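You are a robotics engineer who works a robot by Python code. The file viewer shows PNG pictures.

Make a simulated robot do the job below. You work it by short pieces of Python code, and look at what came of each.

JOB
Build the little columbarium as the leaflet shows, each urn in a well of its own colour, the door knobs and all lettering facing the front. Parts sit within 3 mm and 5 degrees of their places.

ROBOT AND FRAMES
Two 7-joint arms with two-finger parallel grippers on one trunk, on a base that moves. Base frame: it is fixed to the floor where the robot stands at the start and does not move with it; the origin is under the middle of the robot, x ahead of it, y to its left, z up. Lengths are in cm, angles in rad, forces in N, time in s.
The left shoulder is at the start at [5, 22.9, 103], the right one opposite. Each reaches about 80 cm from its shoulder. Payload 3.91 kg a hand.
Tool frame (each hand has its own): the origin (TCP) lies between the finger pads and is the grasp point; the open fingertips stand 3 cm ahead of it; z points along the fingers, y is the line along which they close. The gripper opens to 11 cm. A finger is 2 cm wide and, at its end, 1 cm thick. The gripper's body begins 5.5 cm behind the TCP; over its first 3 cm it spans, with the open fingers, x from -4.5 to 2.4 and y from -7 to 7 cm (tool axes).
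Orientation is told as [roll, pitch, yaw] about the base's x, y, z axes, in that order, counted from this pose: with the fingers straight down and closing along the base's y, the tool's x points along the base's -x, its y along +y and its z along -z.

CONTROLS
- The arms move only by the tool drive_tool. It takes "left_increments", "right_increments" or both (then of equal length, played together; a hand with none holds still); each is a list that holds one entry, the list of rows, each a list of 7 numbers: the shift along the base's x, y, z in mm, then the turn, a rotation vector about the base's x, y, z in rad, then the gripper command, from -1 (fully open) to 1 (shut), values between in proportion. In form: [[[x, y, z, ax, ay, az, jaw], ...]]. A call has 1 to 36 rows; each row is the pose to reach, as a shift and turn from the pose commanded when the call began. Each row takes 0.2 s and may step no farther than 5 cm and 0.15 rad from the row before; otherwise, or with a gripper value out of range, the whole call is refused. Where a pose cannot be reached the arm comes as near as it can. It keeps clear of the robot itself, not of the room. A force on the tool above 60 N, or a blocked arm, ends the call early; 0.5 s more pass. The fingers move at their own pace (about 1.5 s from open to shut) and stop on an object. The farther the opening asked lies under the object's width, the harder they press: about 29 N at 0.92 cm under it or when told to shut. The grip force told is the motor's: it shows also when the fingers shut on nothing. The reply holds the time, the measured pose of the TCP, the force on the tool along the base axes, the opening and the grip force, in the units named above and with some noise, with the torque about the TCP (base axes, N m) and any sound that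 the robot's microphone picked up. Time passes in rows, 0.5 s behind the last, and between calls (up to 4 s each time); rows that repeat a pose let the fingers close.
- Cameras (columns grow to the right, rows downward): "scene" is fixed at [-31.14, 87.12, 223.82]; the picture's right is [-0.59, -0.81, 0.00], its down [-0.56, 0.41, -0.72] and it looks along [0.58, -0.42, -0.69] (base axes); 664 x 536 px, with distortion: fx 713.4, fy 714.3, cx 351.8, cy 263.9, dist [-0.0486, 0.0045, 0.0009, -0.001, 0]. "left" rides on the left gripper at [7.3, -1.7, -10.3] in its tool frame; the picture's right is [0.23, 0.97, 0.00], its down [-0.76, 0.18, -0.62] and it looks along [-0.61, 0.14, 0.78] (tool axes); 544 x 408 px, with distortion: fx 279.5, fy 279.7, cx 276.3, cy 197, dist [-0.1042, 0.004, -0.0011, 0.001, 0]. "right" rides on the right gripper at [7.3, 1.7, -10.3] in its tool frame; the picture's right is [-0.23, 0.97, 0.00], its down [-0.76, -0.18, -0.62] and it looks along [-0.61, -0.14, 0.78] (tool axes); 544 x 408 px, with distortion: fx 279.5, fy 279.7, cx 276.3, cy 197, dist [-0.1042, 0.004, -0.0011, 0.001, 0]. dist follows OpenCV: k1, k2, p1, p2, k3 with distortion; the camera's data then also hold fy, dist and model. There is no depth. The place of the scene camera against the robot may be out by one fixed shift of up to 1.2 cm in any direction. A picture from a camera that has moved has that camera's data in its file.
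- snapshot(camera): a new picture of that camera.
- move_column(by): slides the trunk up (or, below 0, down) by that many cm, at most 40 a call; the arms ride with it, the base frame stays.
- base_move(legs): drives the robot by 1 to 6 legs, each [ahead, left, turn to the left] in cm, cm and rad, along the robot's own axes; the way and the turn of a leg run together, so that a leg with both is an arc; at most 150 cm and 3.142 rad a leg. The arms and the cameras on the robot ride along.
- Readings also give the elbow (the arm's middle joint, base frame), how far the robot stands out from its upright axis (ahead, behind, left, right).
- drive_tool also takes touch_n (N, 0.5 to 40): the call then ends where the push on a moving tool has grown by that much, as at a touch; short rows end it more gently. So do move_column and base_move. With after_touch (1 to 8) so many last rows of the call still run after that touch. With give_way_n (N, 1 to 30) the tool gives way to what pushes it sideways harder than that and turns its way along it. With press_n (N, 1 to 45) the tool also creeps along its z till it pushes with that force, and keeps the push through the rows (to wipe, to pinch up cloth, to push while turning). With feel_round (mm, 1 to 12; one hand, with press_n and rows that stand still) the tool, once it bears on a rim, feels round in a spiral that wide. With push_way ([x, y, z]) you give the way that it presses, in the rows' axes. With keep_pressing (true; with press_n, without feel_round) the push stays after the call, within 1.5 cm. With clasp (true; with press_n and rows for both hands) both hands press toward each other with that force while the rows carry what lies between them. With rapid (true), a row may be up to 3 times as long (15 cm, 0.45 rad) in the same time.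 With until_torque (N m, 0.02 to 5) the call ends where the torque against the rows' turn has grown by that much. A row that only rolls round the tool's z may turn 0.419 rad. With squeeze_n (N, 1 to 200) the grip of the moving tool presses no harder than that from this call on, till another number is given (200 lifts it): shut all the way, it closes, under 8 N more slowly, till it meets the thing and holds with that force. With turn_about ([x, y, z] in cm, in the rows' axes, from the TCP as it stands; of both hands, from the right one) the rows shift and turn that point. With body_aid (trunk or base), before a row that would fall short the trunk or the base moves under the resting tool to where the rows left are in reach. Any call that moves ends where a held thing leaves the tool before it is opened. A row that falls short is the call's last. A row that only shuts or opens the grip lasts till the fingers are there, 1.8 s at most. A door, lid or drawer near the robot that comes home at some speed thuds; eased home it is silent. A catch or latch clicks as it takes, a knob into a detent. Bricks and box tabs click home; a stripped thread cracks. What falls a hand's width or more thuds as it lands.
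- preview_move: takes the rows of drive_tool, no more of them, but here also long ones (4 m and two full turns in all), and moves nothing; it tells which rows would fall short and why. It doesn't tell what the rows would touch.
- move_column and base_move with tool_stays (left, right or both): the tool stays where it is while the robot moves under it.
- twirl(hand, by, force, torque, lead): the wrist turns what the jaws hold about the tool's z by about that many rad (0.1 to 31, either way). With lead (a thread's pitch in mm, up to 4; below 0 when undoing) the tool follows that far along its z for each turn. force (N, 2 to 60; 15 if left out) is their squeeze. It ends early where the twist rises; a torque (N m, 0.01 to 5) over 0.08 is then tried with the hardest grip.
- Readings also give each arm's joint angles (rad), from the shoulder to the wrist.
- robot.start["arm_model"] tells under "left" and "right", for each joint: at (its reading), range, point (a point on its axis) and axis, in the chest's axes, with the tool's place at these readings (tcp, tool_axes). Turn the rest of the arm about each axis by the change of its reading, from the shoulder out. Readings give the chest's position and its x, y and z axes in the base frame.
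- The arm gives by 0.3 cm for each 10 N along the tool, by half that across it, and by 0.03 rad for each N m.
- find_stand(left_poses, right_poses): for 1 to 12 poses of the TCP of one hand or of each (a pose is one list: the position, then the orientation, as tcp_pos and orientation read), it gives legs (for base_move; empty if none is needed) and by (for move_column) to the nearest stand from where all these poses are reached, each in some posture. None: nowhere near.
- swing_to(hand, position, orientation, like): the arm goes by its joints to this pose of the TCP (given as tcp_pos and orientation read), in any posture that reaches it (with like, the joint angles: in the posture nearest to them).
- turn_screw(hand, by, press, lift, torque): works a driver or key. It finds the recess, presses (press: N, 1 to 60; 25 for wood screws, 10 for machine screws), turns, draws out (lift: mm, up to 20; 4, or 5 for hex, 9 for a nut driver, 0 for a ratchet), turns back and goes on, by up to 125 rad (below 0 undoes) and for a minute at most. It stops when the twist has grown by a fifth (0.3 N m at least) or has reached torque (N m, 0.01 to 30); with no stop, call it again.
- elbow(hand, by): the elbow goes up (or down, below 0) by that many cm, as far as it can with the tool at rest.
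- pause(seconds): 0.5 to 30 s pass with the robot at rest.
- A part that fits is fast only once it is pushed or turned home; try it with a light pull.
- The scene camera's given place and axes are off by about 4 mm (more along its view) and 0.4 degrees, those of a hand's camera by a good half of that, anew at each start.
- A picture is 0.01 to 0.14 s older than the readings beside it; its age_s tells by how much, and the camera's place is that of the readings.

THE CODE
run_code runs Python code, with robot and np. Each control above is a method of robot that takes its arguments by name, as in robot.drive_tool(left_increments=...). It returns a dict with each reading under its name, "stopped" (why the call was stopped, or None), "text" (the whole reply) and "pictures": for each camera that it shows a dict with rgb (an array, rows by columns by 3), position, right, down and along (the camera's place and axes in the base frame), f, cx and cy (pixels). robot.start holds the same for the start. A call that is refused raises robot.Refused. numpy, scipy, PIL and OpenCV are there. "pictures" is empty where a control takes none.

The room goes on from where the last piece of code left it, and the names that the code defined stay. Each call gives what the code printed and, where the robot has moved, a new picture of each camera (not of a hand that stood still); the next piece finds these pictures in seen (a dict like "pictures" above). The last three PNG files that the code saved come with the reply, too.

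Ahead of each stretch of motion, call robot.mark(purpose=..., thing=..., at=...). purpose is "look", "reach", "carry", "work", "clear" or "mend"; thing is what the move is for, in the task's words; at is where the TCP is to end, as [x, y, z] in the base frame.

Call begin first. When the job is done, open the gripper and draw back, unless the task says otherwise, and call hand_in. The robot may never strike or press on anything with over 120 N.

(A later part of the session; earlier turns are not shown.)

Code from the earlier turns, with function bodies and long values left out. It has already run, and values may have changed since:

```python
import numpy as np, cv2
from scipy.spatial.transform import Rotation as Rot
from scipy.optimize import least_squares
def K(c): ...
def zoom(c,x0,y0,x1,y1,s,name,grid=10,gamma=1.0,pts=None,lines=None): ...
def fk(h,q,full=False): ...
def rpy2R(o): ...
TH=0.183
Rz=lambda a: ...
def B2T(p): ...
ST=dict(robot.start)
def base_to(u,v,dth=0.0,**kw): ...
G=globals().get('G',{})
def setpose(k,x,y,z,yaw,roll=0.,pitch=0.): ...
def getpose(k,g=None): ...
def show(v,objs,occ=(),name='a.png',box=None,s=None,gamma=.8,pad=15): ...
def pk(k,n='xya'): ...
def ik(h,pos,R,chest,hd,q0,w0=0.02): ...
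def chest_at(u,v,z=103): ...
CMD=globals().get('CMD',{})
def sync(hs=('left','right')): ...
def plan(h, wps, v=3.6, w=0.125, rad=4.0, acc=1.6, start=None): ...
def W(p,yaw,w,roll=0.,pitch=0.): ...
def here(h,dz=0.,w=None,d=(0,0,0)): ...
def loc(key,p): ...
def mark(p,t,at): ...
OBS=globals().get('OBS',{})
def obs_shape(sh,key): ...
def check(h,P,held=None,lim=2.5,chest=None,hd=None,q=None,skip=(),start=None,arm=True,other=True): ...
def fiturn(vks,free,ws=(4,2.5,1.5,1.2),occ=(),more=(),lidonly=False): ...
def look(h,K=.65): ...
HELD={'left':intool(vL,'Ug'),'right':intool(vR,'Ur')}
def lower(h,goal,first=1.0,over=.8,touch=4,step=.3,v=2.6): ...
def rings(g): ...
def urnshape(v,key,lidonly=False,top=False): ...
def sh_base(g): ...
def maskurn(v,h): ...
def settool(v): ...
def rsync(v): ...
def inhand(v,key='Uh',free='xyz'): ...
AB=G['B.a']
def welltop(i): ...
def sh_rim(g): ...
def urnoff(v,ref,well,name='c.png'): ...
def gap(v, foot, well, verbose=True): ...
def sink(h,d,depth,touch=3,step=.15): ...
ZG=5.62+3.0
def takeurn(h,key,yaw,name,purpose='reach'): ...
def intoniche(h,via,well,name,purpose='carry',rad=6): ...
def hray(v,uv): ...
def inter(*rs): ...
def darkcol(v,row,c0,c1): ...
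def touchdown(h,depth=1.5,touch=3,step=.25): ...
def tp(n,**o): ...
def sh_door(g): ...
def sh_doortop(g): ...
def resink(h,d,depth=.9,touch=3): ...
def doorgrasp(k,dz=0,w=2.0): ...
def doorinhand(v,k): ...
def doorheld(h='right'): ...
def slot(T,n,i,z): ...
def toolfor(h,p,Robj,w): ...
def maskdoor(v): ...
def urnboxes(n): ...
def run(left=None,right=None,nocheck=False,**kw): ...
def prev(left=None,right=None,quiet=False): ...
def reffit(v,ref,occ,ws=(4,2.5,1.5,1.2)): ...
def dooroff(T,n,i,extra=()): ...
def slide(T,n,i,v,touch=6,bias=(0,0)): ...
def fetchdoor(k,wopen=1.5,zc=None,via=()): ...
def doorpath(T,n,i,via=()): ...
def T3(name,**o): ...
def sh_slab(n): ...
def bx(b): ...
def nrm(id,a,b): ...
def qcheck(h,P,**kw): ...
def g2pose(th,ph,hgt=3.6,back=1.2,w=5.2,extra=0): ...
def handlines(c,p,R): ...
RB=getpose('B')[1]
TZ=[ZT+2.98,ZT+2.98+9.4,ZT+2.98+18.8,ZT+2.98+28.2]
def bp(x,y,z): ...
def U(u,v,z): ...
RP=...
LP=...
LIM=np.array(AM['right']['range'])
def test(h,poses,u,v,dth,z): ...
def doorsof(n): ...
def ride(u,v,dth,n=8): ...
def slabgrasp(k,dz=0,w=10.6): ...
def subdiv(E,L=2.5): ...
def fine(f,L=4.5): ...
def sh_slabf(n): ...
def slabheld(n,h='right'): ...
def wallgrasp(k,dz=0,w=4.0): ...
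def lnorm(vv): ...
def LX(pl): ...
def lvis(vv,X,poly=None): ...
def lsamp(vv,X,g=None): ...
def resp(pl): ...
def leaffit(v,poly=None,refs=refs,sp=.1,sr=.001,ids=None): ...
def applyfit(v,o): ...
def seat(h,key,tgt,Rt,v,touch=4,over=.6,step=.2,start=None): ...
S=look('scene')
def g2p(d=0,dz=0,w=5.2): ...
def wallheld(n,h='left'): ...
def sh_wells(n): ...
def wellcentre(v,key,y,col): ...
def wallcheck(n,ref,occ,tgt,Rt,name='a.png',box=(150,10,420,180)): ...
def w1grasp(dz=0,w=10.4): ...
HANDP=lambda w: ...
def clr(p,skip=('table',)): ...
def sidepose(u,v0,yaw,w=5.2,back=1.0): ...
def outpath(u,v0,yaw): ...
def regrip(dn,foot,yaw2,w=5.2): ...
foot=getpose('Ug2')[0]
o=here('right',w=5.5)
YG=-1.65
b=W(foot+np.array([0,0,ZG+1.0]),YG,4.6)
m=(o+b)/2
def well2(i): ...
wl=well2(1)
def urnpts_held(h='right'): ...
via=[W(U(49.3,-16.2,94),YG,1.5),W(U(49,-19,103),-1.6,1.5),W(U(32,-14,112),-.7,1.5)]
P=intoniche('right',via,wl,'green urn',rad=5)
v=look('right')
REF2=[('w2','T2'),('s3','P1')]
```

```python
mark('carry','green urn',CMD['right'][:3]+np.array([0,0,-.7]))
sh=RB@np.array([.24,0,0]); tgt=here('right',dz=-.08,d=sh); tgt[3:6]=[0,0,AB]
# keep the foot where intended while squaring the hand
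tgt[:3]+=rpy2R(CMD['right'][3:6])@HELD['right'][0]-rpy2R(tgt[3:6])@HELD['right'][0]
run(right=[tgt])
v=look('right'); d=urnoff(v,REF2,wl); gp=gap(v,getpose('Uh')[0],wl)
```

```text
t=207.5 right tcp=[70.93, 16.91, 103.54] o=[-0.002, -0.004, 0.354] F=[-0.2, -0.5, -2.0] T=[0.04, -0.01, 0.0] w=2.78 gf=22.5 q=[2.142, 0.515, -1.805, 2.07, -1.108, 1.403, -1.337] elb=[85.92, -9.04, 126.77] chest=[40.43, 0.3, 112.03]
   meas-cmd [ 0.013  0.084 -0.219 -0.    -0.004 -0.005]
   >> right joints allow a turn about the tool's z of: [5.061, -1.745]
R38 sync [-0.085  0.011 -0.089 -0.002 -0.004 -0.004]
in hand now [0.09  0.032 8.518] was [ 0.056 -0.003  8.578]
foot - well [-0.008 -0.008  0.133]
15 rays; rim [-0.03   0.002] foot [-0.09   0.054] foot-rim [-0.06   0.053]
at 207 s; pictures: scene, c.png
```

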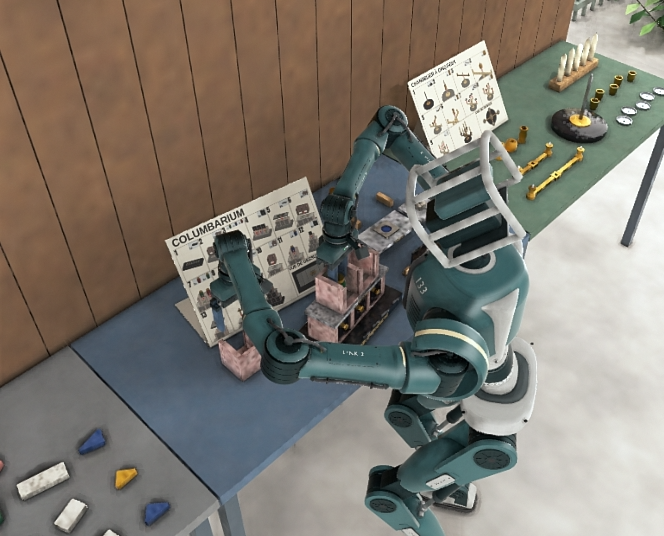

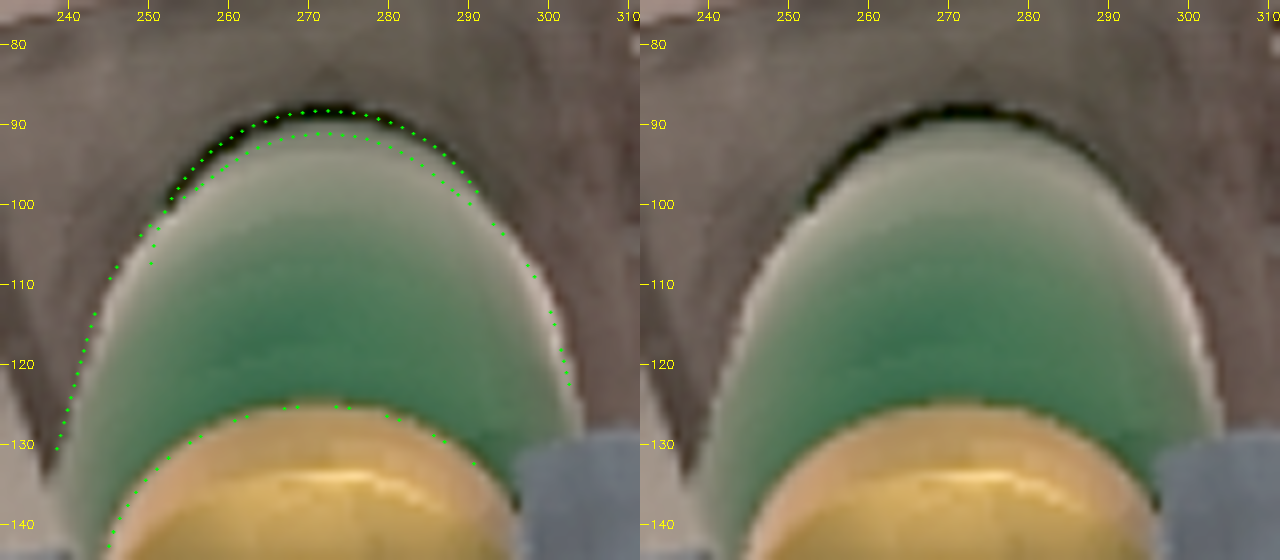

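```python
sink('right',np.array([.01,.04]),1.2)
v=look('right'); d=urnoff(v,REF2,wl)
```

```text
t=208.9 right tcp=[70.98, 16.87, 103.33] o=[-0.002, -0.004, 0.354] F=[0.1, 0.2, -1.8] T=[-0.03, 0.01, 0.04] w=2.78 gf=22.3 q=[2.136, 0.517, -1.806, 2.073, -1.114, 1.4, -1.333] elb=[86.22, -8.56, 126.75] chest=[40.44, 0.29, 112.03]
   meas-cmd [ 0.12   0.093  0.862 -0.     0.001 -0.002]
STOPPED: stopped in row 5 (right hand): the force on the tool changed by as much as was asked; the commanded pose now lies on the row's line, as far along as the tool got
   >> right joints allow a turn about the tool's z of: [5.061, -1.745]
   >> stopped in row 5 (right hand): the force on the tool changed by as much as was asked; the commanded pose now lies on the row's line, as far along as the tool got
went down 0.21
R39 sync [ 0.031 -0.015 -0.015  0.001  0.001 -0.001]
in hand now [0.095 0.035 8.513] was [ 0.056 -0.003  8.578]
foot - well [ 0.006 -0.044 -0.088]
at 209 s; pictures: scene, c.png
```

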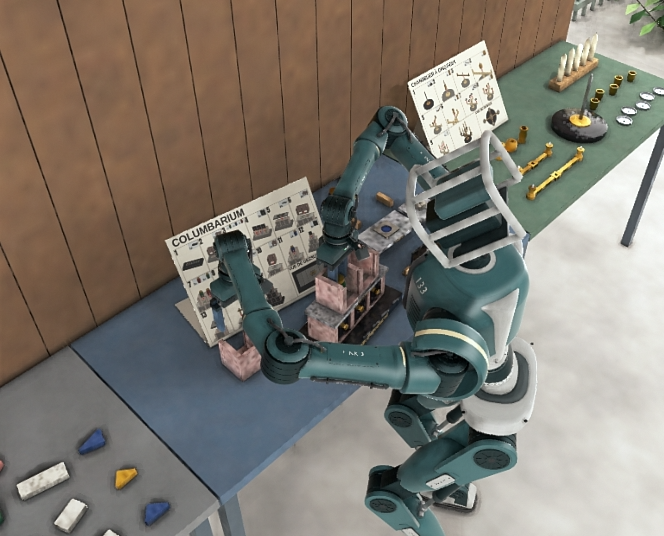

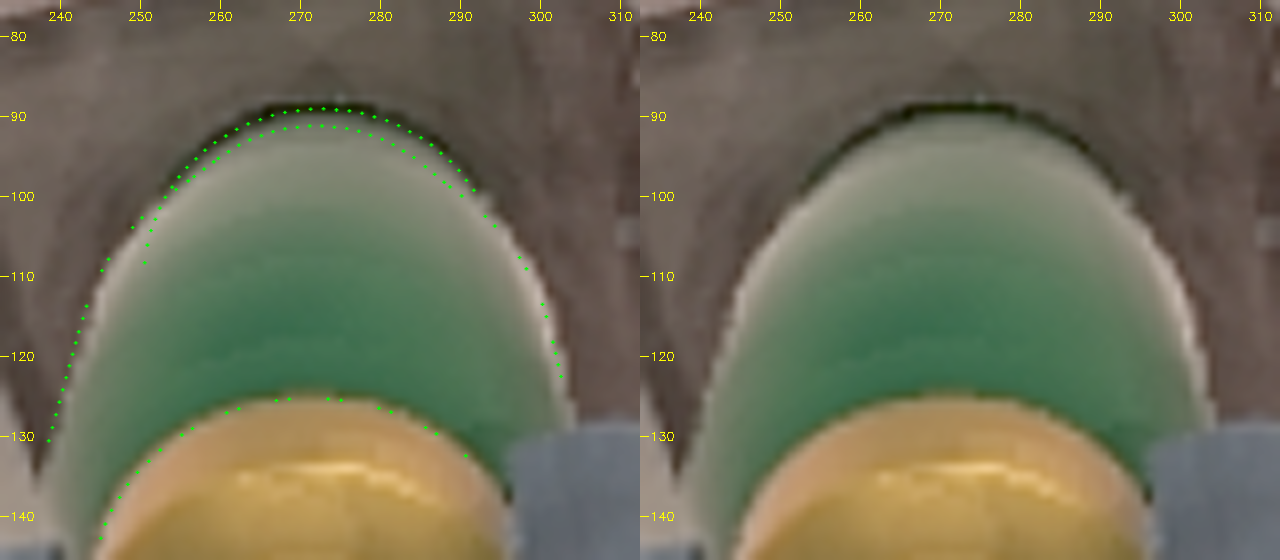

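```python
gp=gap(v,getpose('Uh')[0],wl)
resink('right',np.array([.08,-.005]))
v=look('right'); d=urnoff(v,REF2,wl)
```

```text
14 rays; rim [-0.039  0.022] foot [-0.055  0.026] foot-rim [-0.017  0.004]
t=210.9 right tcp=[70.9, 16.87, 103.0] o=[-0.002, -0.004, 0.354] F=[0.9, 0.0, 0.9] T=[-0.08, 0.03, -0.01] w=2.78 gf=22.7 q=[2.128, 0.515, -1.808, 2.077, -1.122, 1.396, -1.33] elb=[86.13, -8.66, 126.48] chest=[40.43, 0.28, 112.03]
   meas-cmd [ 0.089  0.112  0.453 -0.001 -0.    -0.002]
STOPPED: stopped in row 7 (right hand): the force on the tool changed by as much as was asked; the commanded pose now lies on the row's line, as far along as the tool got
   >> right joints allow a turn about the tool's z of: [5.061, -1.745]
   >> stopped in row 7 (right hand): the force on the tool changed by as much as was asked; the commanded pose now lies on the row's line, as far along as the tool got
went down 0.33
R40 sync [ 0.008  0.028 -0.004 -0.001  0.     0.   ]
in hand now [0.075 0.028 8.541] was [ 0.056 -0.003  8.578]
foot - well [-0.004 -0.045 -0.433]
at 211 s; pictures: scene, right, c.png
```

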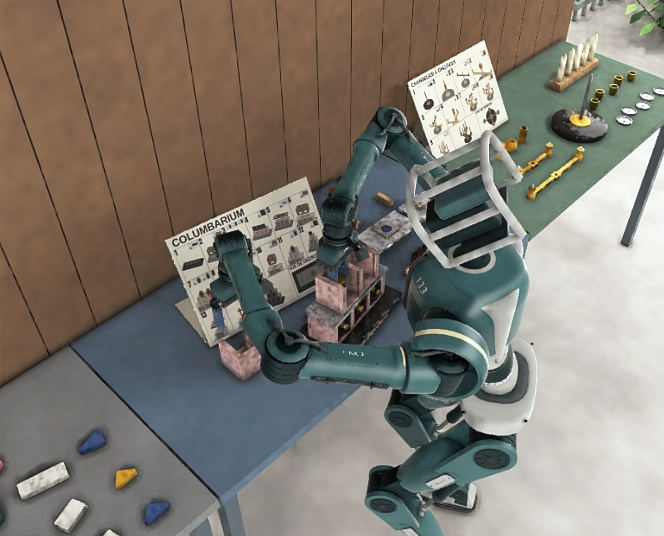

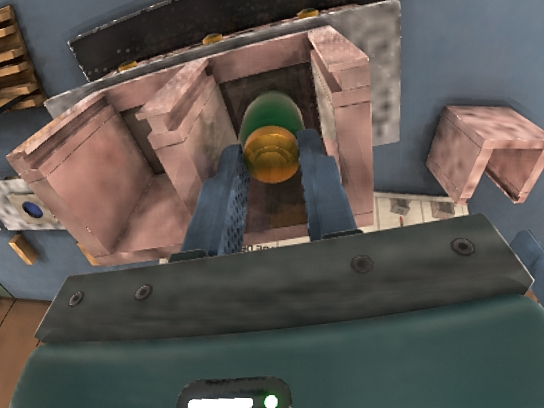

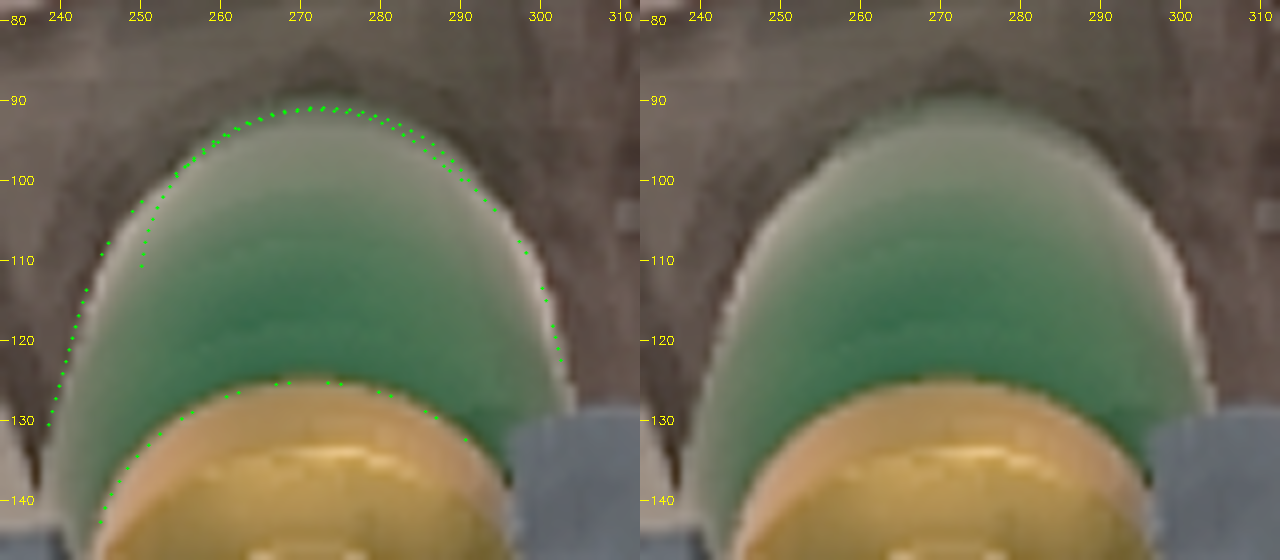

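```python
OBS['T2u']=obs_shape('u2','T2')
o=here('right',w=3.25); up=o.copy(); up[2]+=7
fr=getpose('Ur2')[0]; hv=W(fr+np.array([0,0,ZG+1.8]),.2,4.6); tp_=hv.copy(); tp_[2]+=4
P=np.r_[[o],plan('right',[up,W(U(30,-18,108),.28,4.2),tp_,hv],start=o,rad=2.5)]
check('right',P[1:],start=o,lim=3.5,skip=('T2u',)); 
mark('reach','red urn',hv); run(right=P)
v=look('right'); fiturn([(v,'Ur2')],pk('Ur2','xy')); print(getpose('Ur2')[0]-fr); show(v,[urnshape(v,'Ur2'),urnshape(v,'Ub2')],name='a.png',box=(130,0,520,270),s=3)
S=look('scene'); zoom(S,290,220,410,370,7,'b.png')
```

```text
right 22 rows; near: {('finger', 'T2'): (0.34, 1), ('body', 'wall'): (2.84, 21), ('finger', 'redF'): (0.74, 21), ('finger', 'blueR'): (3.17, 21)} ik err 1.1 q end [ 1.572  1.183 -1.602  0.784 -1.571  1.526 -3.002]
Traceback (most recent call last):
  File "code146", line 7, in <module>
    mark('reach','red urn',hv); run(right=P)
                                ~~~^^^^^^^^^
  File "code86", line 7, in run
    assert 'every row is in reach' in r['text'], r['text']
           ^^^^^^^^^^^^^^^^^^^^^^^^^^^^^^^^^^^^
AssertionError: right hand would fall short: row 21, 22, 23 (row 21: joint 7 at its end (1 is at the shoulder); short by 1.3 cm and 0.0 rad; another posture of the arm reaches the last pose; with body_aid the robot looks for a place from which the rows are in reach)
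at 211 s; pictures: scene
```

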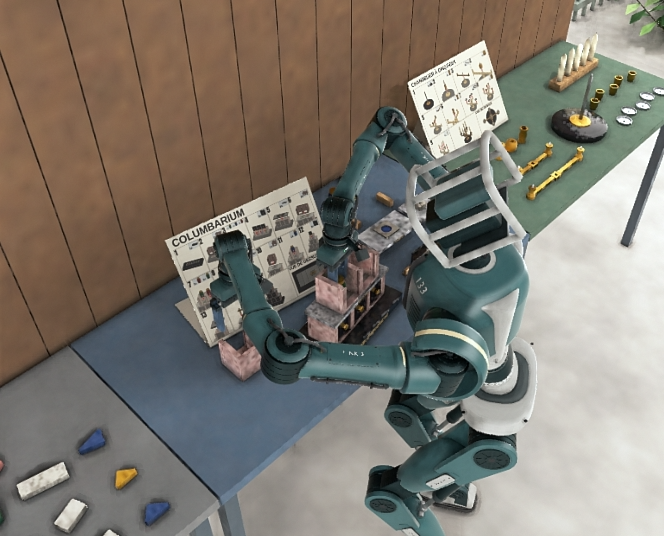

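```python
for YR in(.05,-.05,-.15):
    hv=W(fr+np.array([0,0,ZG+1.8]),YR,4.6); tp_=hv.copy(); tp_[2]+=4; gq=hv.copy(); gq[2]-=2
    P=np.r_[[o],plan('right',[up,W(U(30,-18,108),.15,4.2),tp_,hv],start=o,rad=2.5)]
    print(YR); check('right',np.r_[P[1:],[gq]],start=o,lim=3.5,skip=('T2u',)); print(prev(right=np.r_[P,[gq]],quiet=True)['text'][:250])
```

```text
0.05
right 23 rows; near: {('finger', 'T2'): (0.34, 1), ('body', 'wall'): (2.2, 22), ('finger', 'redF'): (0.35, 22), ('forearm', 'wall'): (3.04, 22), ('finger', 'blueR'): (3.0, 22)} ik err 0.0 q end [ 1.687  1.102 -1.984  0.64  -1.29   1.431 -2.976]
every row is in reach
-0.05
right 23 rows; near: {('finger', 'T2'): (0.34, 1), ('body', 'wall'): (1.7, 20), ('finger', 'redF'): (0.35, 22), ('forearm', 'wall'): (3.04, 22), ('finger', 'blueR'): (3.04, 22)} ik err 0.0 q end [ 1.688  1.102 -1.985  0.64  -1.289  1.431 -2.876]
every row is in reach
-0.15
right 23 rows; near: {('finger', 'T2'): (0.34, 1), ('body', 'wall'): (1.27, 22), ('finger', 'redF'): (0.22, 22), ('forearm', 'wall'): (3.04, 22), ('finger', 'blueR'): (3.14, 22)} ik err 0.0 q end [ 1.688  1.101 -1.986  0.64  -1.288  1.431 -2.776]
every row is in reach
at 211 s; pictures: scene
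```

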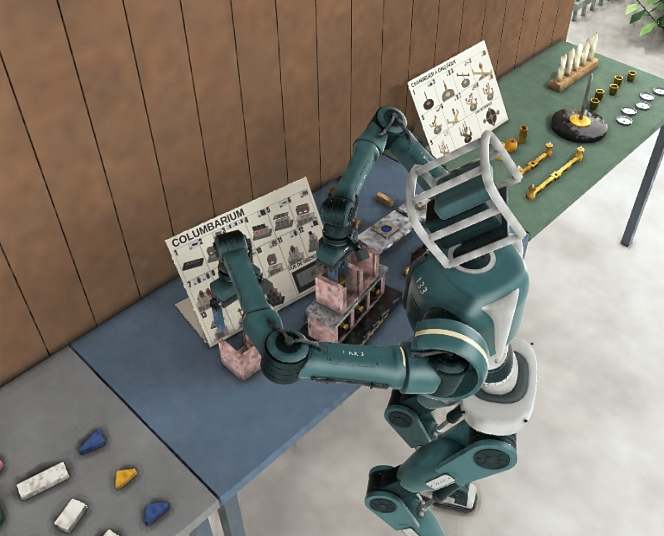

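```python
YR=-.03
hv=W(fr+np.array([0,0,ZG+1.8]),YR,4.6); tp_=hv.copy(); tp_[2]+=4
P=np.r_[[o],plan('right',[up,W(U(30,-18,108),.15,4.2),tp_,hv],start=o,rad=2.5)]
mark('reach','red urn',hv); run(right=P)
v=look('right'); fiturn([(v,'Ur2')],pk('Ur2','xy')); print(getpose('Ur2')[0]-fr); show(v,[urnshape(v,'Ur2'),urnshape(v,'Ub2')],name='a.png',box=(130,0,520,270),s=3)
S=look('scene'); zoom(S,290,220,410,370,7,'b.png')
```

```text
t=216.2 right tcp=[118.07, -19.47, 92.32] o=[-0.002, 0.004, -0.024] F=[-0.3, -0.1, -0.9] T=[0.0, 0.05, 0.03] w=4.58 gf=0.1 q=[1.747, 1.089, -2.016, 0.625, -1.292, 1.477, -2.909] elb=[88.42, -23.88, 114.16] chest=[40.46, 0.41, 111.87]
   meas-cmd [ 0.121  0.085 -0.104 -0.002  0.004  0.006]
   >> right joints allow a turn about the tool's z of: [5.934, 0.0]
R41 sync [-0.016  0.004  0.008 -0.003  0.003  0.007]
Ur2.x=117.858(0.015) Ur2.y=-19.479(0.014)
R41/Ur2 n=92 med=0.19
[-0.091  0.077  0.   ]
at 216 s; pictures: scene, right, a.png, b.png
```

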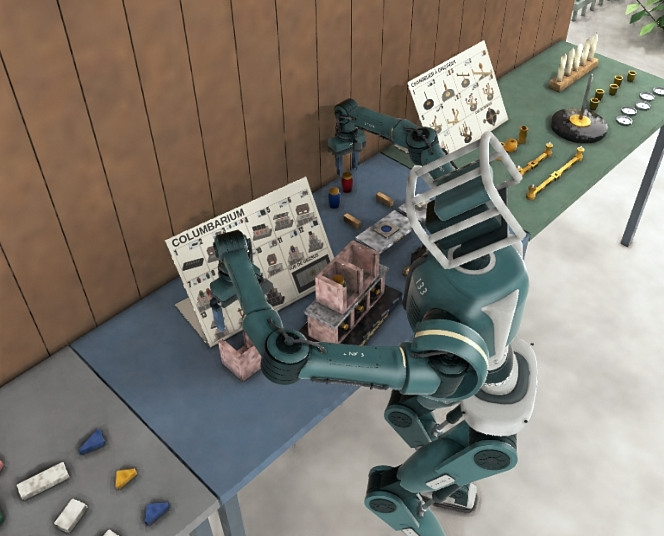

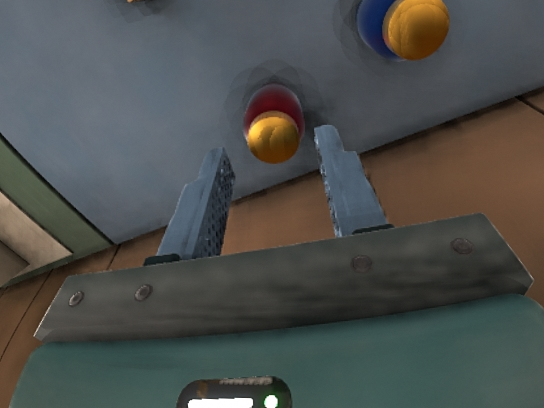

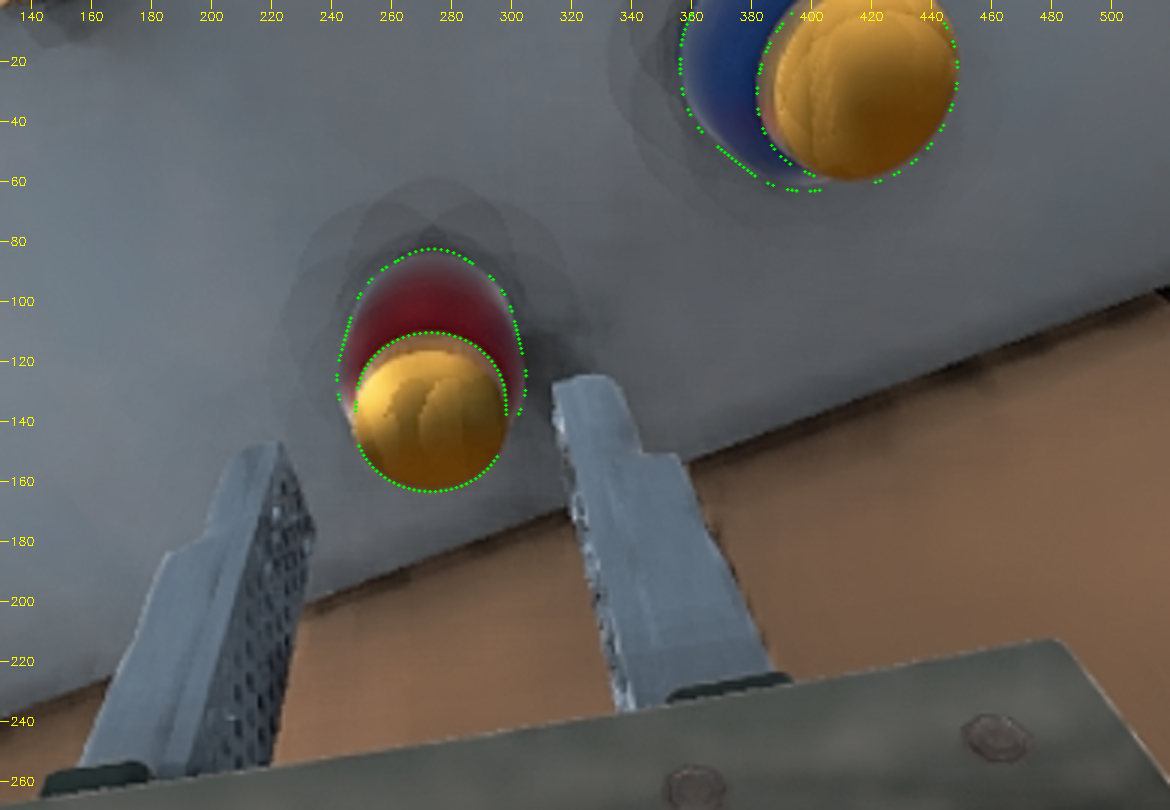

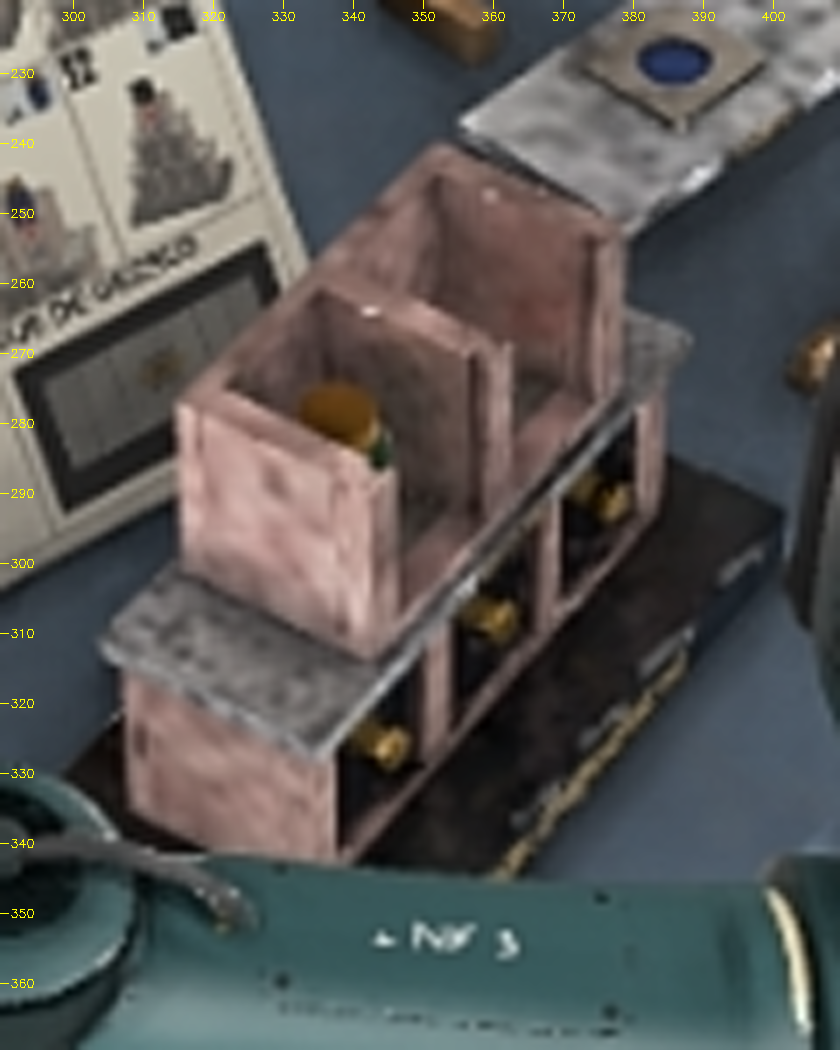

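```python
fiturn([(v,'Ub2')],pk('Ub2','xy')); OBS['blueR']=[(getpose('Ub2')[0],np.eye(3),np.array([-1.9,-1.9,0]),np.array([1.9,1.9,6.7]))]
v=takeurn('right','Ur2',YR,'red urn'); OBS.pop('redF')
wl=well2(0)
via=[here('right',dz=4,d=(-.5,0,0)),W(U(40,-29,106),.1,1.5)]
P=intoniche('right',via,wl+RB@np.array([0,0,-.05]),'red urn',rad=5); check('right',P,held=urnpts_held(),lim=3.5,skip=('T2u',))
mark('carry','red urn',P[-1]); run(right=P)
v=look('right'); d=urnoff(v,REF2,wl); gp=gap(v,getpose('Uh')[0],wl)
```

```text
Ub2.x=113.786(0.018) Ub2.y=-11.603(0.012)
R41/Ub2 n=67 med=0.18
t=218.1 right tcp=[118.06, -19.46, 90.53] o=[0.006, -0.001, -0.031] F=[0.8, -0.6, 0.5] T=[0.0, 0.01, -0.01] w=2.78 gf=22.3 q=[1.7, 1.089, -2.005, 0.625, -1.271, 1.433, -2.904] elb=[88.43, -23.99, 112.98] chest=[40.46, 0.41, 111.87]
   meas-cmd [ 0.202  0.019 -0.094  0.006 -0.001 -0.001]
   >> right joints allow a turn about the tool's z of: [5.934, 0.0]
R42 sync [ 0.064 -0.034  0.054  0.006 -0.002 -0.001]
in hand [ 0.11  -0.021  8.734] [ 0.137 -0.012  8.678]
right 25 rows; near: {('body', 'wall'): (1.87, 0), ('held', 'table'): (0.26, 0), ('forearm', 'wall'): (3.24, 0), ('held', 'blueR'): (2.96, 3), ('held', 'T2'): (0.47, 16), ('finger', 'T2'): (1.26, 23), ('held', 'P1'): (0.38, 24), ('held', 'w3'): (1.82, 24)} ik err 0.0 q end [ 2.179  0.788 -1.795  2.252 -1.106  1.481 -1.398]
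t=223.5 right tcp=[73.83, 10.07, 103.82] o=[-0.001, 0.007, 0.356] F=[0.9, -0.3, -1.3] T=[0.0, 0.0, -0.01] w=2.78 gf=21.7 q=[2.185, 0.777, -1.824, 2.241, -1.11, 1.461, -1.408] elb=[86.88, -16.59, 125.21] chest=[40.48, 0.39, 112.1]
   meas-cmd [ 0.255  0.14  -0.192 -0.003  0.006 -0.003]
   >> right joints allow a turn about the tool's z of: [4.887, -1.745]
R43 sync [ 0.069  0.078 -0.039 -0.001  0.006 -0.004]
in hand now [ 0.176 -0.002  8.579] was [ 0.123 -0.017  8.706]
foot - well [0.07  0.056 0.257]
16 rays; rim [-0.01   0.007] foot [-0.029 -0.008] foot-rim [-0.018 -0.015]
at 224 s; pictures: scene, right, c.png
```

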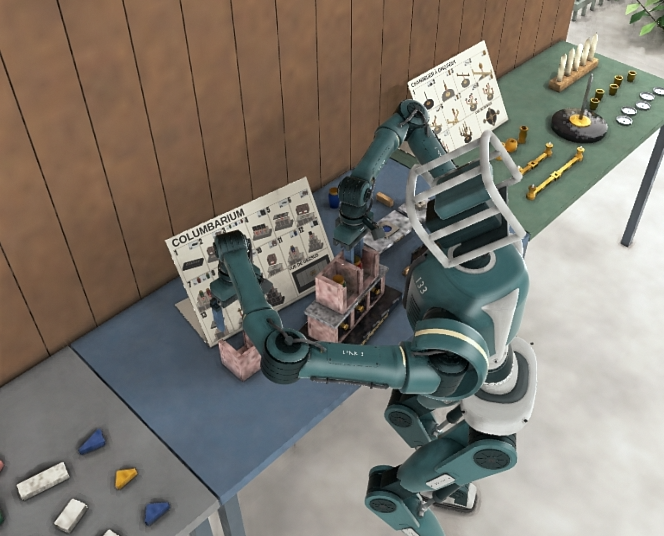

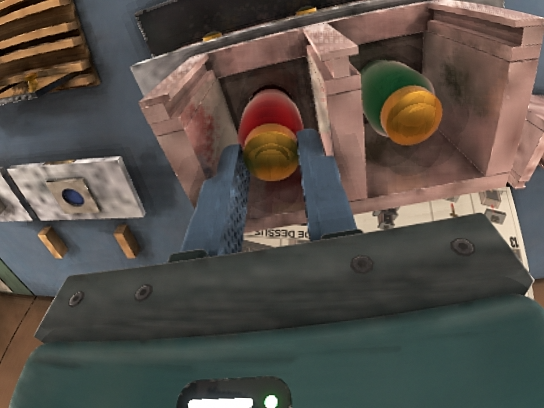

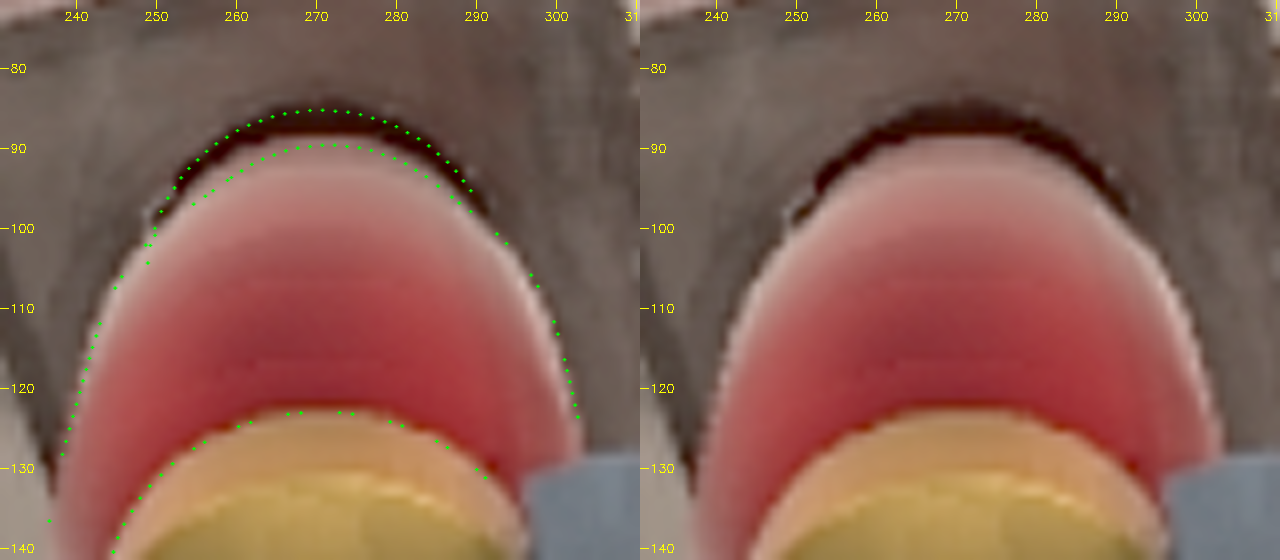

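```python
mark('carry','red urn',CMD['right'][:3]+np.array([0,0,-.7]))
sink('right',np.array([.115,.01]),1.35)
v=look('right'); d=urnoff(v,REF2,wl)
```

```text
t=225.8 right tcp=[73.56, 9.99, 102.99] o=[0.001, 0.0, 0.353] F=[0.0, -0.1, -0.2] T=[0.0, -0.03, 0.01] w=2.78 gf=22.3 q=[2.171, 0.777, -1.829, 2.258, -1.133, 1.445, -1.391] elb=[87.39, -16.68, 125.07] chest=[40.47, 0.38, 112.1]
   meas-cmd [ 0.016 -0.001  0.422  0.005 -0.003 -0.001]
STOPPED: stopped in row 9 (right hand): the force on the tool changed by as much as was asked; the commanded pose now lies on the row's line, as far along as the tool got
   >> right joints allow a turn about the tool's z of: [4.887, -1.745]
   >> stopped in row 9 (right hand): the force on the tool changed by as much as was asked; the commanded pose now lies on the row's line, as far along as the tool got
went down 0.83
R44 sync [-0.064 -0.041  0.05   0.003 -0.004 -0.001]
in hand now [ 0.125 -0.022  8.666] was [ 0.123 -0.017  8.706]
foot - well [-0.111  0.089 -0.483]
at 226 s; pictures: scene, right, c.png
```

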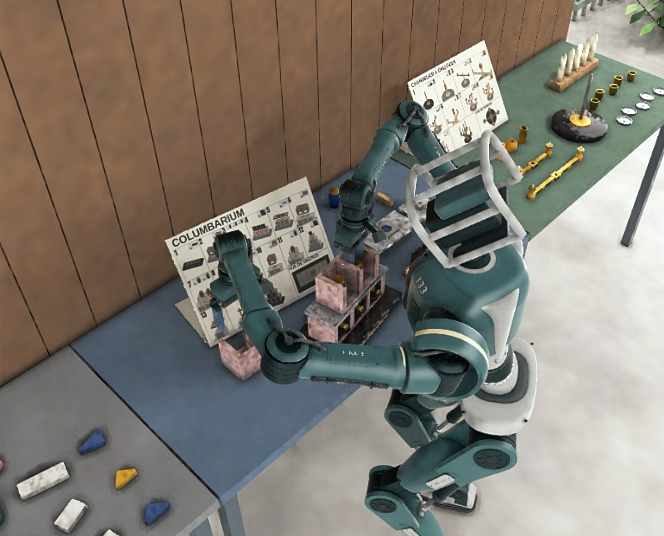

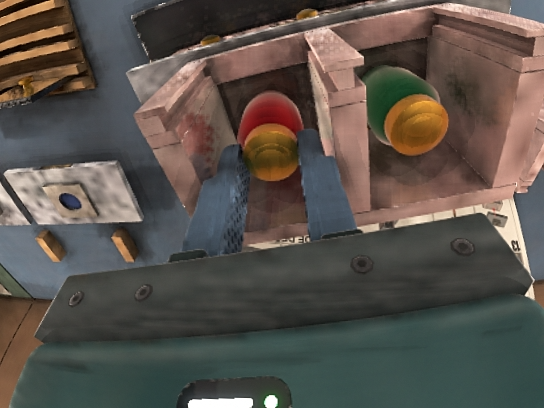

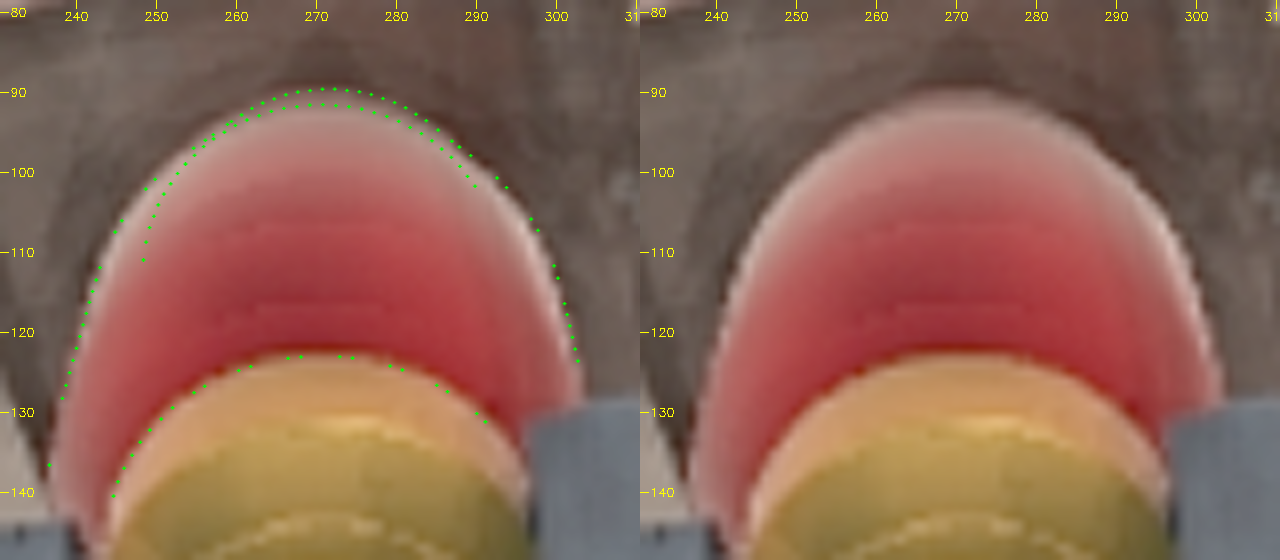

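```python
cu,cv,cz=B2T(np.array(ST['chest position'])); print(cu,cv,cz,ST['robot x, y, heading'][2]-TH)
RP['blue']=[W(getpose('Ub2')[0]+np.array([0,0,z]),.05,4) for z in(8.5,11,15)]
RP['slab2']=[slabgrasp('S2'),slabgrasp('S2',10),W(bp(-.3,0,TZ[2]+3),AB-np.pi/2,9)]
for k in('D20','D21','D11'): RP[k]=[doorgrasp(k,z) for z in(0,2,6,12)]
LP['W1']=[w1grasp(),w1grasp(13),W(bp(0,0,TZ[2]+10),AB+np.pi,9),W(bp(0,0,TZ[2]+10),AB,9)]
for du,dv,dth in((0,0,.25),(0,0,.22),(0,0,.19),(-1,-2,.26),(-2.7,-4.5,.35)):
    st=(cu+du,cv+dv,dth,cz); sh=np.array(st[:2])+Rz(st[2])[:2,:2]@np.array([5,-22.9])
    print((du,dv,dth),np.round(sh,1),{k:float(round(test('right',RP[k],*st),2)) for k in('D20','D21','D11','door2','slab2','blue','urn3','door3','roof','cross')},float(round(test('left',LP['W1'],*st),2)))
r=robot.find_stand(right_poses=[[*map(float,p[:6])] for p in [RP['D20'][0],RP['D20'][2],RP['D21'][0],RP['D21'][2],RP['blue'][0],RP['blue'][1],RP['door2'][1],RP['slab2'][0]]]); print(r['text'])
```

```text
-18.59492102829394 -3.596138477799758 112.1 0.5249999999999999
(0, 0, 0.25) [ -8.1 -24.5] {'D20': -0.33, 'D21': 0.06, 'D11': -1.46, 'door2': 0.36, 'slab2': 0.41, 'blue': 0.2, 'urn3': 0.17, 'door3': 0.18, 'roof': 0.11, 'cross': 0.23} 0.23
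(0, 0, 0.22) [ -8.7 -24.9] {'D20': 0.01, 'D21': 0.07, 'D11': -1.16, 'door2': 0.37, 'slab2': 0.43, 'blue': 0.16, 'urn3': 0.17, 'door3': 0.18, 'roof': 0.12, 'cross': 0.23} 0.23
(0, 0, 0.19) [ -9.4 -25.1] {'D20': 0.03, 'D21': 0.09, 'D11': -0.83, 'door2': 0.37, 'slab2': 0.44, 'blue': 0.08, 'urn3': 0.17, 'door3': 0.18, 'roof': 0.12, 'cross': 0.23} 0.22
(-1, -2, 0.26) [ -8.9 -26.4] {'D20': 0.01, 'D21': 0.06, 'D11': -1.53, 'door2': 0.36, 'slab2': 0.43, 'blue': 0.18, 'urn3': 0.16, 'door3': 0.18, 'roof': 0.12, 'cross': 0.22} 0.22
(-2.7, -4.5, 0.35) [ -8.7 -27.9] {'D20': 0.01, 'D21': 0.04, 'D11': -1.99, 'door2': 0.35, 'slab2': 0.41, 'blue': 0.22, 'urn3': 0.15, 'door3': 0.16, 'roof': 0.11, 'cross': 0.19} 0.19
legs: [[0.0, 7.5, 0.0], [0.0, 0.0, 0.262]]
by: 0.0
at 226 s; pictures: scene
```

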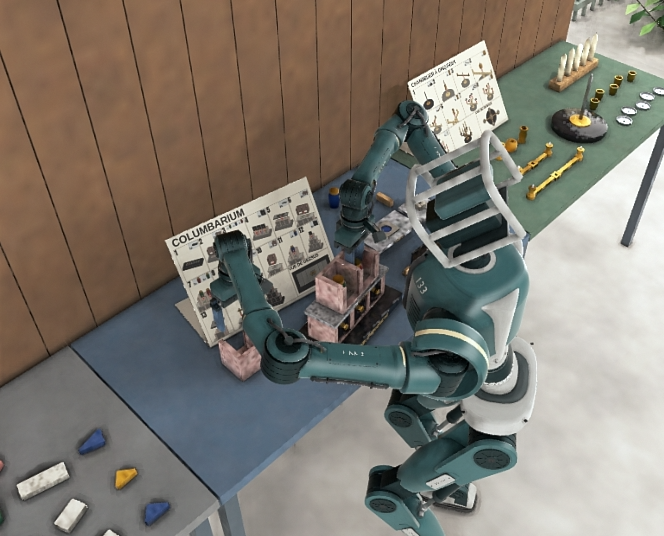

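```python
RP['blue']=[W(getpose('Ub2')[0]+np.array([0,0,z]),-.1,4) for z in(8.5,11,15)]
for st in((-20,6.1,.4,cz),(-20.5,6,.45,cz),(-21,7,.5,cz),(-19,8,.35,cz),(-22,5,.55,cz)):
    sh=np.array(st[:2])+Rz(st[2])[:2,:2]@np.array([5,-22.9])
    print(st,np.round(sh,1),{k:float(round(test('right',RP[k],*st),2)) for k in('D20','D21','D11','door2','slab2','blue','urn3','door3','roof','cross')},float(round(test('left',LP['W1'],*st),2)))
```

```text
(-20, 6.1, 0.4, np.float64(112.1)) [ -6.5 -13. ] {'D20': 0.03, 'D21': 0.02, 'D11': 0.0, 'door2': 0.06, 'slab2': 0.27, 'blue': 0.14, 'urn3': 0.05, 'door3': 0.19, 'roof': 0.0, 'cross': 0.12} 0.15
(-20.5, 6, 0.45, np.float64(112.1)) [ -6.  -12.4] {'D20': 0.02, 'D21': 0.01, 'D11': 0.0, 'door2': 0.04, 'slab2': 0.24, 'blue': 0.15, 'urn3': 0.03, 'door3': 0.17, 'roof': 0.0, 'cross': 0.08} 0.11
(-21, 7, 0.5, np.float64(112.1)) [ -5.6 -10.7] {'D20': 0.0, 'D21': 0.02, 'D11': -0.69, 'door2': 0.0, 'slab2': 0.2, 'blue': 0.11, 'urn3': 0.0, 'door3': 0.12, 'roof': 0.0, 'cross': 0.03} 0.01
(-19, 8, 0.35, np.float64(112.1)) [ -6.5 -11.8] {'D20': 0.03, 'D21': 0.02, 'D11': 0.0, 'door2': 0.04, 'slab2': 0.24, 'blue': 0.09, 'urn3': 0.05, 'door3': 0.19, 'roof': 0.0, 'cross': 0.12} 0.16
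(-22, 5, 0.55, np.float64(112.1)) [ -5.8 -11.9] {'D20': 0.0, 'D21': 0.01, 'D11': -1.35, 'door2': 0.03, 'slab2': 0.23, 'blue': 0.15, 'urn3': 0.0, 'door3': 0.12, 'roof': 0.0, 'cross': 0.0} 0.0
at 226 s; pictures: none, as the robot has not moved
```

```python
print(type(fk('right',np.array(ST['right_joint angles']))), [np.shape(x) for x in fk('right',np.array(ST['right_joint angles']))])
def marg(h,p,u,v,dth,z,q0=None):
    Rb=Rz(TH+dth); pos=(p[:3]-chest_at(u,v,z))@Rb; R=Rb.T@rpy2R(p[3:6])
    def f(q):
        X,A=fk(h,q)[:2]; m=np.minimum(q-LIM[:,0],LIM[:,1]-q)
        return np.r_[(X-pos)*3,Rot.from_matrix(A@R.T).as_rotvec()*60,np.maximum(0,.35-m)*1.5]
    q0=ik(h,p[:3],rpy2R(p[3:6]),chest_at(u,v,z),TH+dth,np.array([2.,1.,-1.9,1.8,-1.2,1.3,-1.]))[0] if q0 is None else q0
    s=least_squares(f,np.clip(q0,LIM[:,0]+1e-3,LIM[:,1]-1e-3),bounds=(LIM[:,0],LIM[:,1]),max_nfev=40); e=np.linalg.norm(s.fun[:6])/3; m=np.minimum(s.x-LIM[:,0],LIM[:,1]-s.x)
    if e>.15: return -round(e,1)
    return f'{m.min():.2f}j{m.argmin()+1}'
KP={'D20':doorgrasp('D20',2),'D21':doorgrasp('D21',2),'D11':doorgrasp('D11',2),'door2':RP['door2'][0],'door2r':RP['door2'][2],'blue':RP['blue'][1],'urn3':RP['urn3'][1],'roof':W(loc('S1',(-.3,0,4)),TH-np.pi/2,5),'cross':RP['cross'][0]}
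for su,sv,dth in((-6.8,-15,.28),(-7.5,-18,.25),(-8,-20,.22),(-8.5,-22,.2),(-8,-18,.35),(-8.7,-25,.22)):
    c_=np.array([su,sv])-Rz(dth)[:2,:2]@np.array([5,-22.9])
    print((su,sv,dth),np.round(c_,1),{k:marg('right',p,*c_,dth,cz) for k,p in KP.items()}, round(np.hypot(51.3-su,-28.7-sv),1))
```

```text
<class 'tuple'> [(3,), (3, 3)]
(-6.8, -15, 0.28) [-17.9   5.6] {'D20': '0.02j4', 'D21': '0.21j4', 'D11': '0.11j4', 'door2': '0.25j4', 'door2r': '0.11j4', 'blue': '0.20j7', 'urn3': '0.29j6', 'roof': '0.53j6', 'cross': '0.25j2'} 59.7
(-7.5, -18, 0.25) [-18.   3.] {'D20': '0.00j4', 'D21': '0.16j4', 'D11': '0.05j4', 'door2': '0.35j4', 'door2r': '0.19j4', 'blue': '0.24j7', 'urn3': '0.33j6', 'roof': '0.54j6', 'cross': '0.30j2'} 59.8
(-8, -20, 0.22) [-17.9   1.3] {'D20': '0.00j4', 'D21': '0.13j4', 'D11': '0.01j4', 'door2': '0.42j4', 'door2r': '0.25j4', 'blue': '0.26j7', 'urn3': '0.35j6', 'roof': '0.56j6', 'cross': '0.35j2'} 59.9
(-8.5, -22, 0.2) [-17.9  -0.5] {'D20': '0.01j4', 'D21': '0.11j4', 'D11': np.float64(-0.3), 'door2': '0.49j4', 'door2r': '0.31j4', 'blue': '0.28j7', 'urn3': '0.35j6', 'roof': '0.54j3', 'cross': '0.35j4'} 60.2
(-8, -18, 0.35) [-20.5   1.8] {'D20': '0.02j4', 'D21': '0.17j4', 'D11': '0.06j4', 'door2': '0.36j4', 'door2r': '0.20j4', 'blue': '0.20j7', 'urn3': '0.31j6', 'roof': '0.53j6', 'cross': '0.22j2'} 60.3
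(-8.7, -25, 0.22) [-18.6  -3.7] {'D20': '0.01j4', 'D21': '0.07j4', 'D11': np.float64(-1.2), 'door2': '0.54j2', 'door2r': '0.40j4', 'blue': '0.33j7', 'urn3': '0.35j6', 'roof': '0.53j3', 'cross': '0.27j4'} 60.1
at 226 s; pictures: none, as the robot has not moved
```

```python
o=here('right',w=3.25); up=o.copy(); up[2]+=7
P=np.r_[[o],plan('right',[up],start=o)]
mark('clear','red urn',up); run(right=P)
ride(-19.1,5.1,.28,n=5)
```

```text
t=227.6 right tcp=[73.48, 9.97, 109.93] o=[0.001, 0.0, 0.353] F=[-0.3, 0.2, -0.9] T=[0.0, 0.02, 0.0] w=3.28 gf=0.0 q=[2.283, 0.768, -1.731, 2.152, -0.96, 1.585, -1.445] elb=[85.81, -17.42, 127.43] chest=[40.48, 0.39, 112.15]
   meas-cmd [ 0.041 -0.005 -0.249  0.001  0.    -0.   ]
   >> right joints allow a turn about the tool's z of: [4.887, -1.745]
left [([-18.9, -1.4], [24.4, 30.6], ' {} '), ([-19.1, 0.7], [26.1, 30.1], ' {} '), ([-19.2, 2.9], [27.7, 29.5], ' {} '), ([-19.1, 5.1], [29.3, 28.7], ' {} ')]
right [([-18.9, -1.4], [15.4, -0.1], " {('finger', 'T2'): (4.22, 0)} "), ([-19.1, 0.7], [15.2, -0.0], " {('finger', 'T2'): (4.21, 0)} "), ([-19.2, 2.9], [15.0, 0.0], " {('finger', 'T2'): (4.21, 0)} "), ([-19.1, 5.1], [14.9, 0.1], " {('finger', 'T2'): (4.21, 0)} ")]
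at 228 s; pictures: scene, right
```

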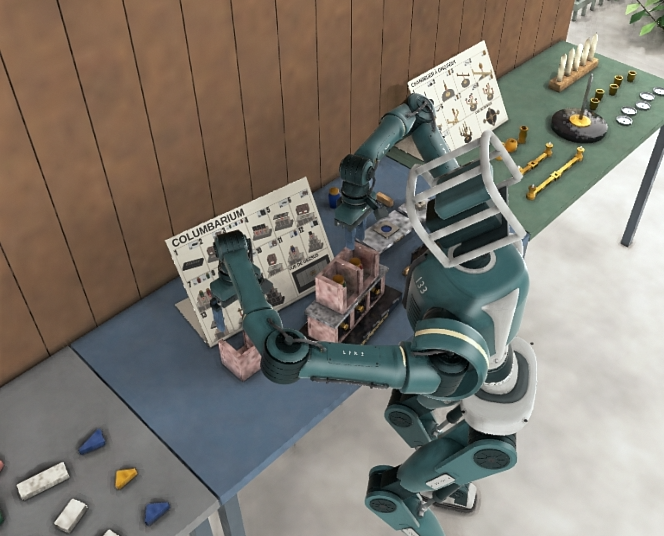

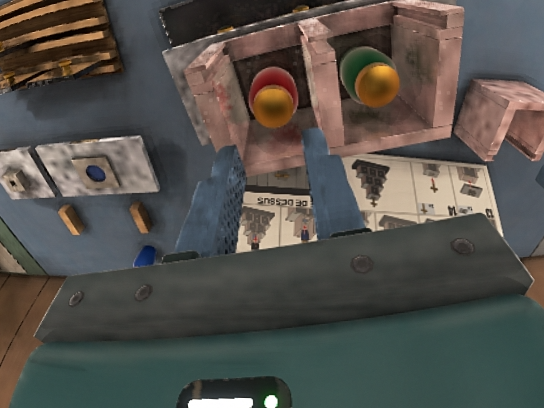

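```python
v=look('right'); VU2=v
mark('reach','door',doorgrasp('D20'))
r=base_to(-19.1,5.1,.28); sync()
c_=B2T(np.array(ST['chest position'])); dth=ST['robot x, y, heading'][2]-TH; print(c_,dth,c_[:2]+Rz(dth)[:2,:2]@np.array([5,-22.9]))
v=look('right'); reffit(v,REF2+[('base','B')],[('u2','T2'),('w3','T1'),('d3','T1')])
for k,i in(('Ux',0),('Uy',1)):
    setpose(k,*(well2(i)-np.array([0,0,.42])),AB); fiturn([(v,k)],pk(k,'xy'),occ=[('w2','T2')]); print((getpose(k)[0]-well2(i))@RB)
show(v,REF2+[urnshape(v,'Ux'),urnshape(v,'Uy')],name='a.png',box=(130,0,480,200),s=3.6)
```

```text
R45 sync [-0.012 -0.061 -0.05   0.001  0.     0.   ]
time_s: 229.1
left_tcp_pos: [82.39, 40.64, 102.89]
left_orientation: [0.005, -0.007, -0.074]
left_contact_force: [0.3, -0.3, 0.8]
left_torque: [-0.01, 0.0, 0.01]
left_grip_width: 10.37
left_grip_force: 0.1
left_joint angles: [1.787, 0.375, -1.595, 1.311, -1.396, 1.672, -2.735]
left_elbow: [54.89, 52.8, 118.25]
right_tcp_pos: [73.4, 9.91, 110.11]
right_orientation: [0.002, -0.002, 0.109]
right_contact_force: [-1.2, -0.3, -0.4]
right_torque: [0.0, 0.02, 0.01]
right_grip_width: 3.28
right_grip_force: 0.0
right_joint angles: [2.283, 0.768, -1.731, 2.15, -0.962, 1.587, -1.445]
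right_elbow: [78.93, -19.39, 127.33]
trunk travel left (down, up): [-34.2, 16.1]
robot x, y, heading: [39.11, 8.84, 0.463]
stands out: [58.0, 29.5, 38.6, 49.3]
chest position: [38.94, 8.66, 112.12]
chest axes: [[0.8962, 0.4437, 0.0003], [-0.4437, 0.8962, 0.0002], [-0.0001, -0.0003, 1.0]]
[-18.593   4.824 112.12 ] 0.28 [ -7.459 -15.802]
R46 sync [-0.079  0.001  0.054 -0.001  0.001 -0.001]

R46/T2 n=502 med=0.26 | R46/P1 n=215 med=0.37 | R46/B n=40 med=0.58
rsync [-0.057  0.022 -0.013 -0.001  0.001  0.   ]
Ux.x=73.365(0.019) Ux.y=9.882(0.018)
R46/Ux n=66 med=0.12
[-0.09   0.045 -0.42 ]
Uy.x=70.817(0.016) Uy.y=16.833(0.017)
R46/Uy n=73 med=0.16
[-0.023  0.038 -0.42 ]
at 229 s; pictures: scene, right, left, a.png
```

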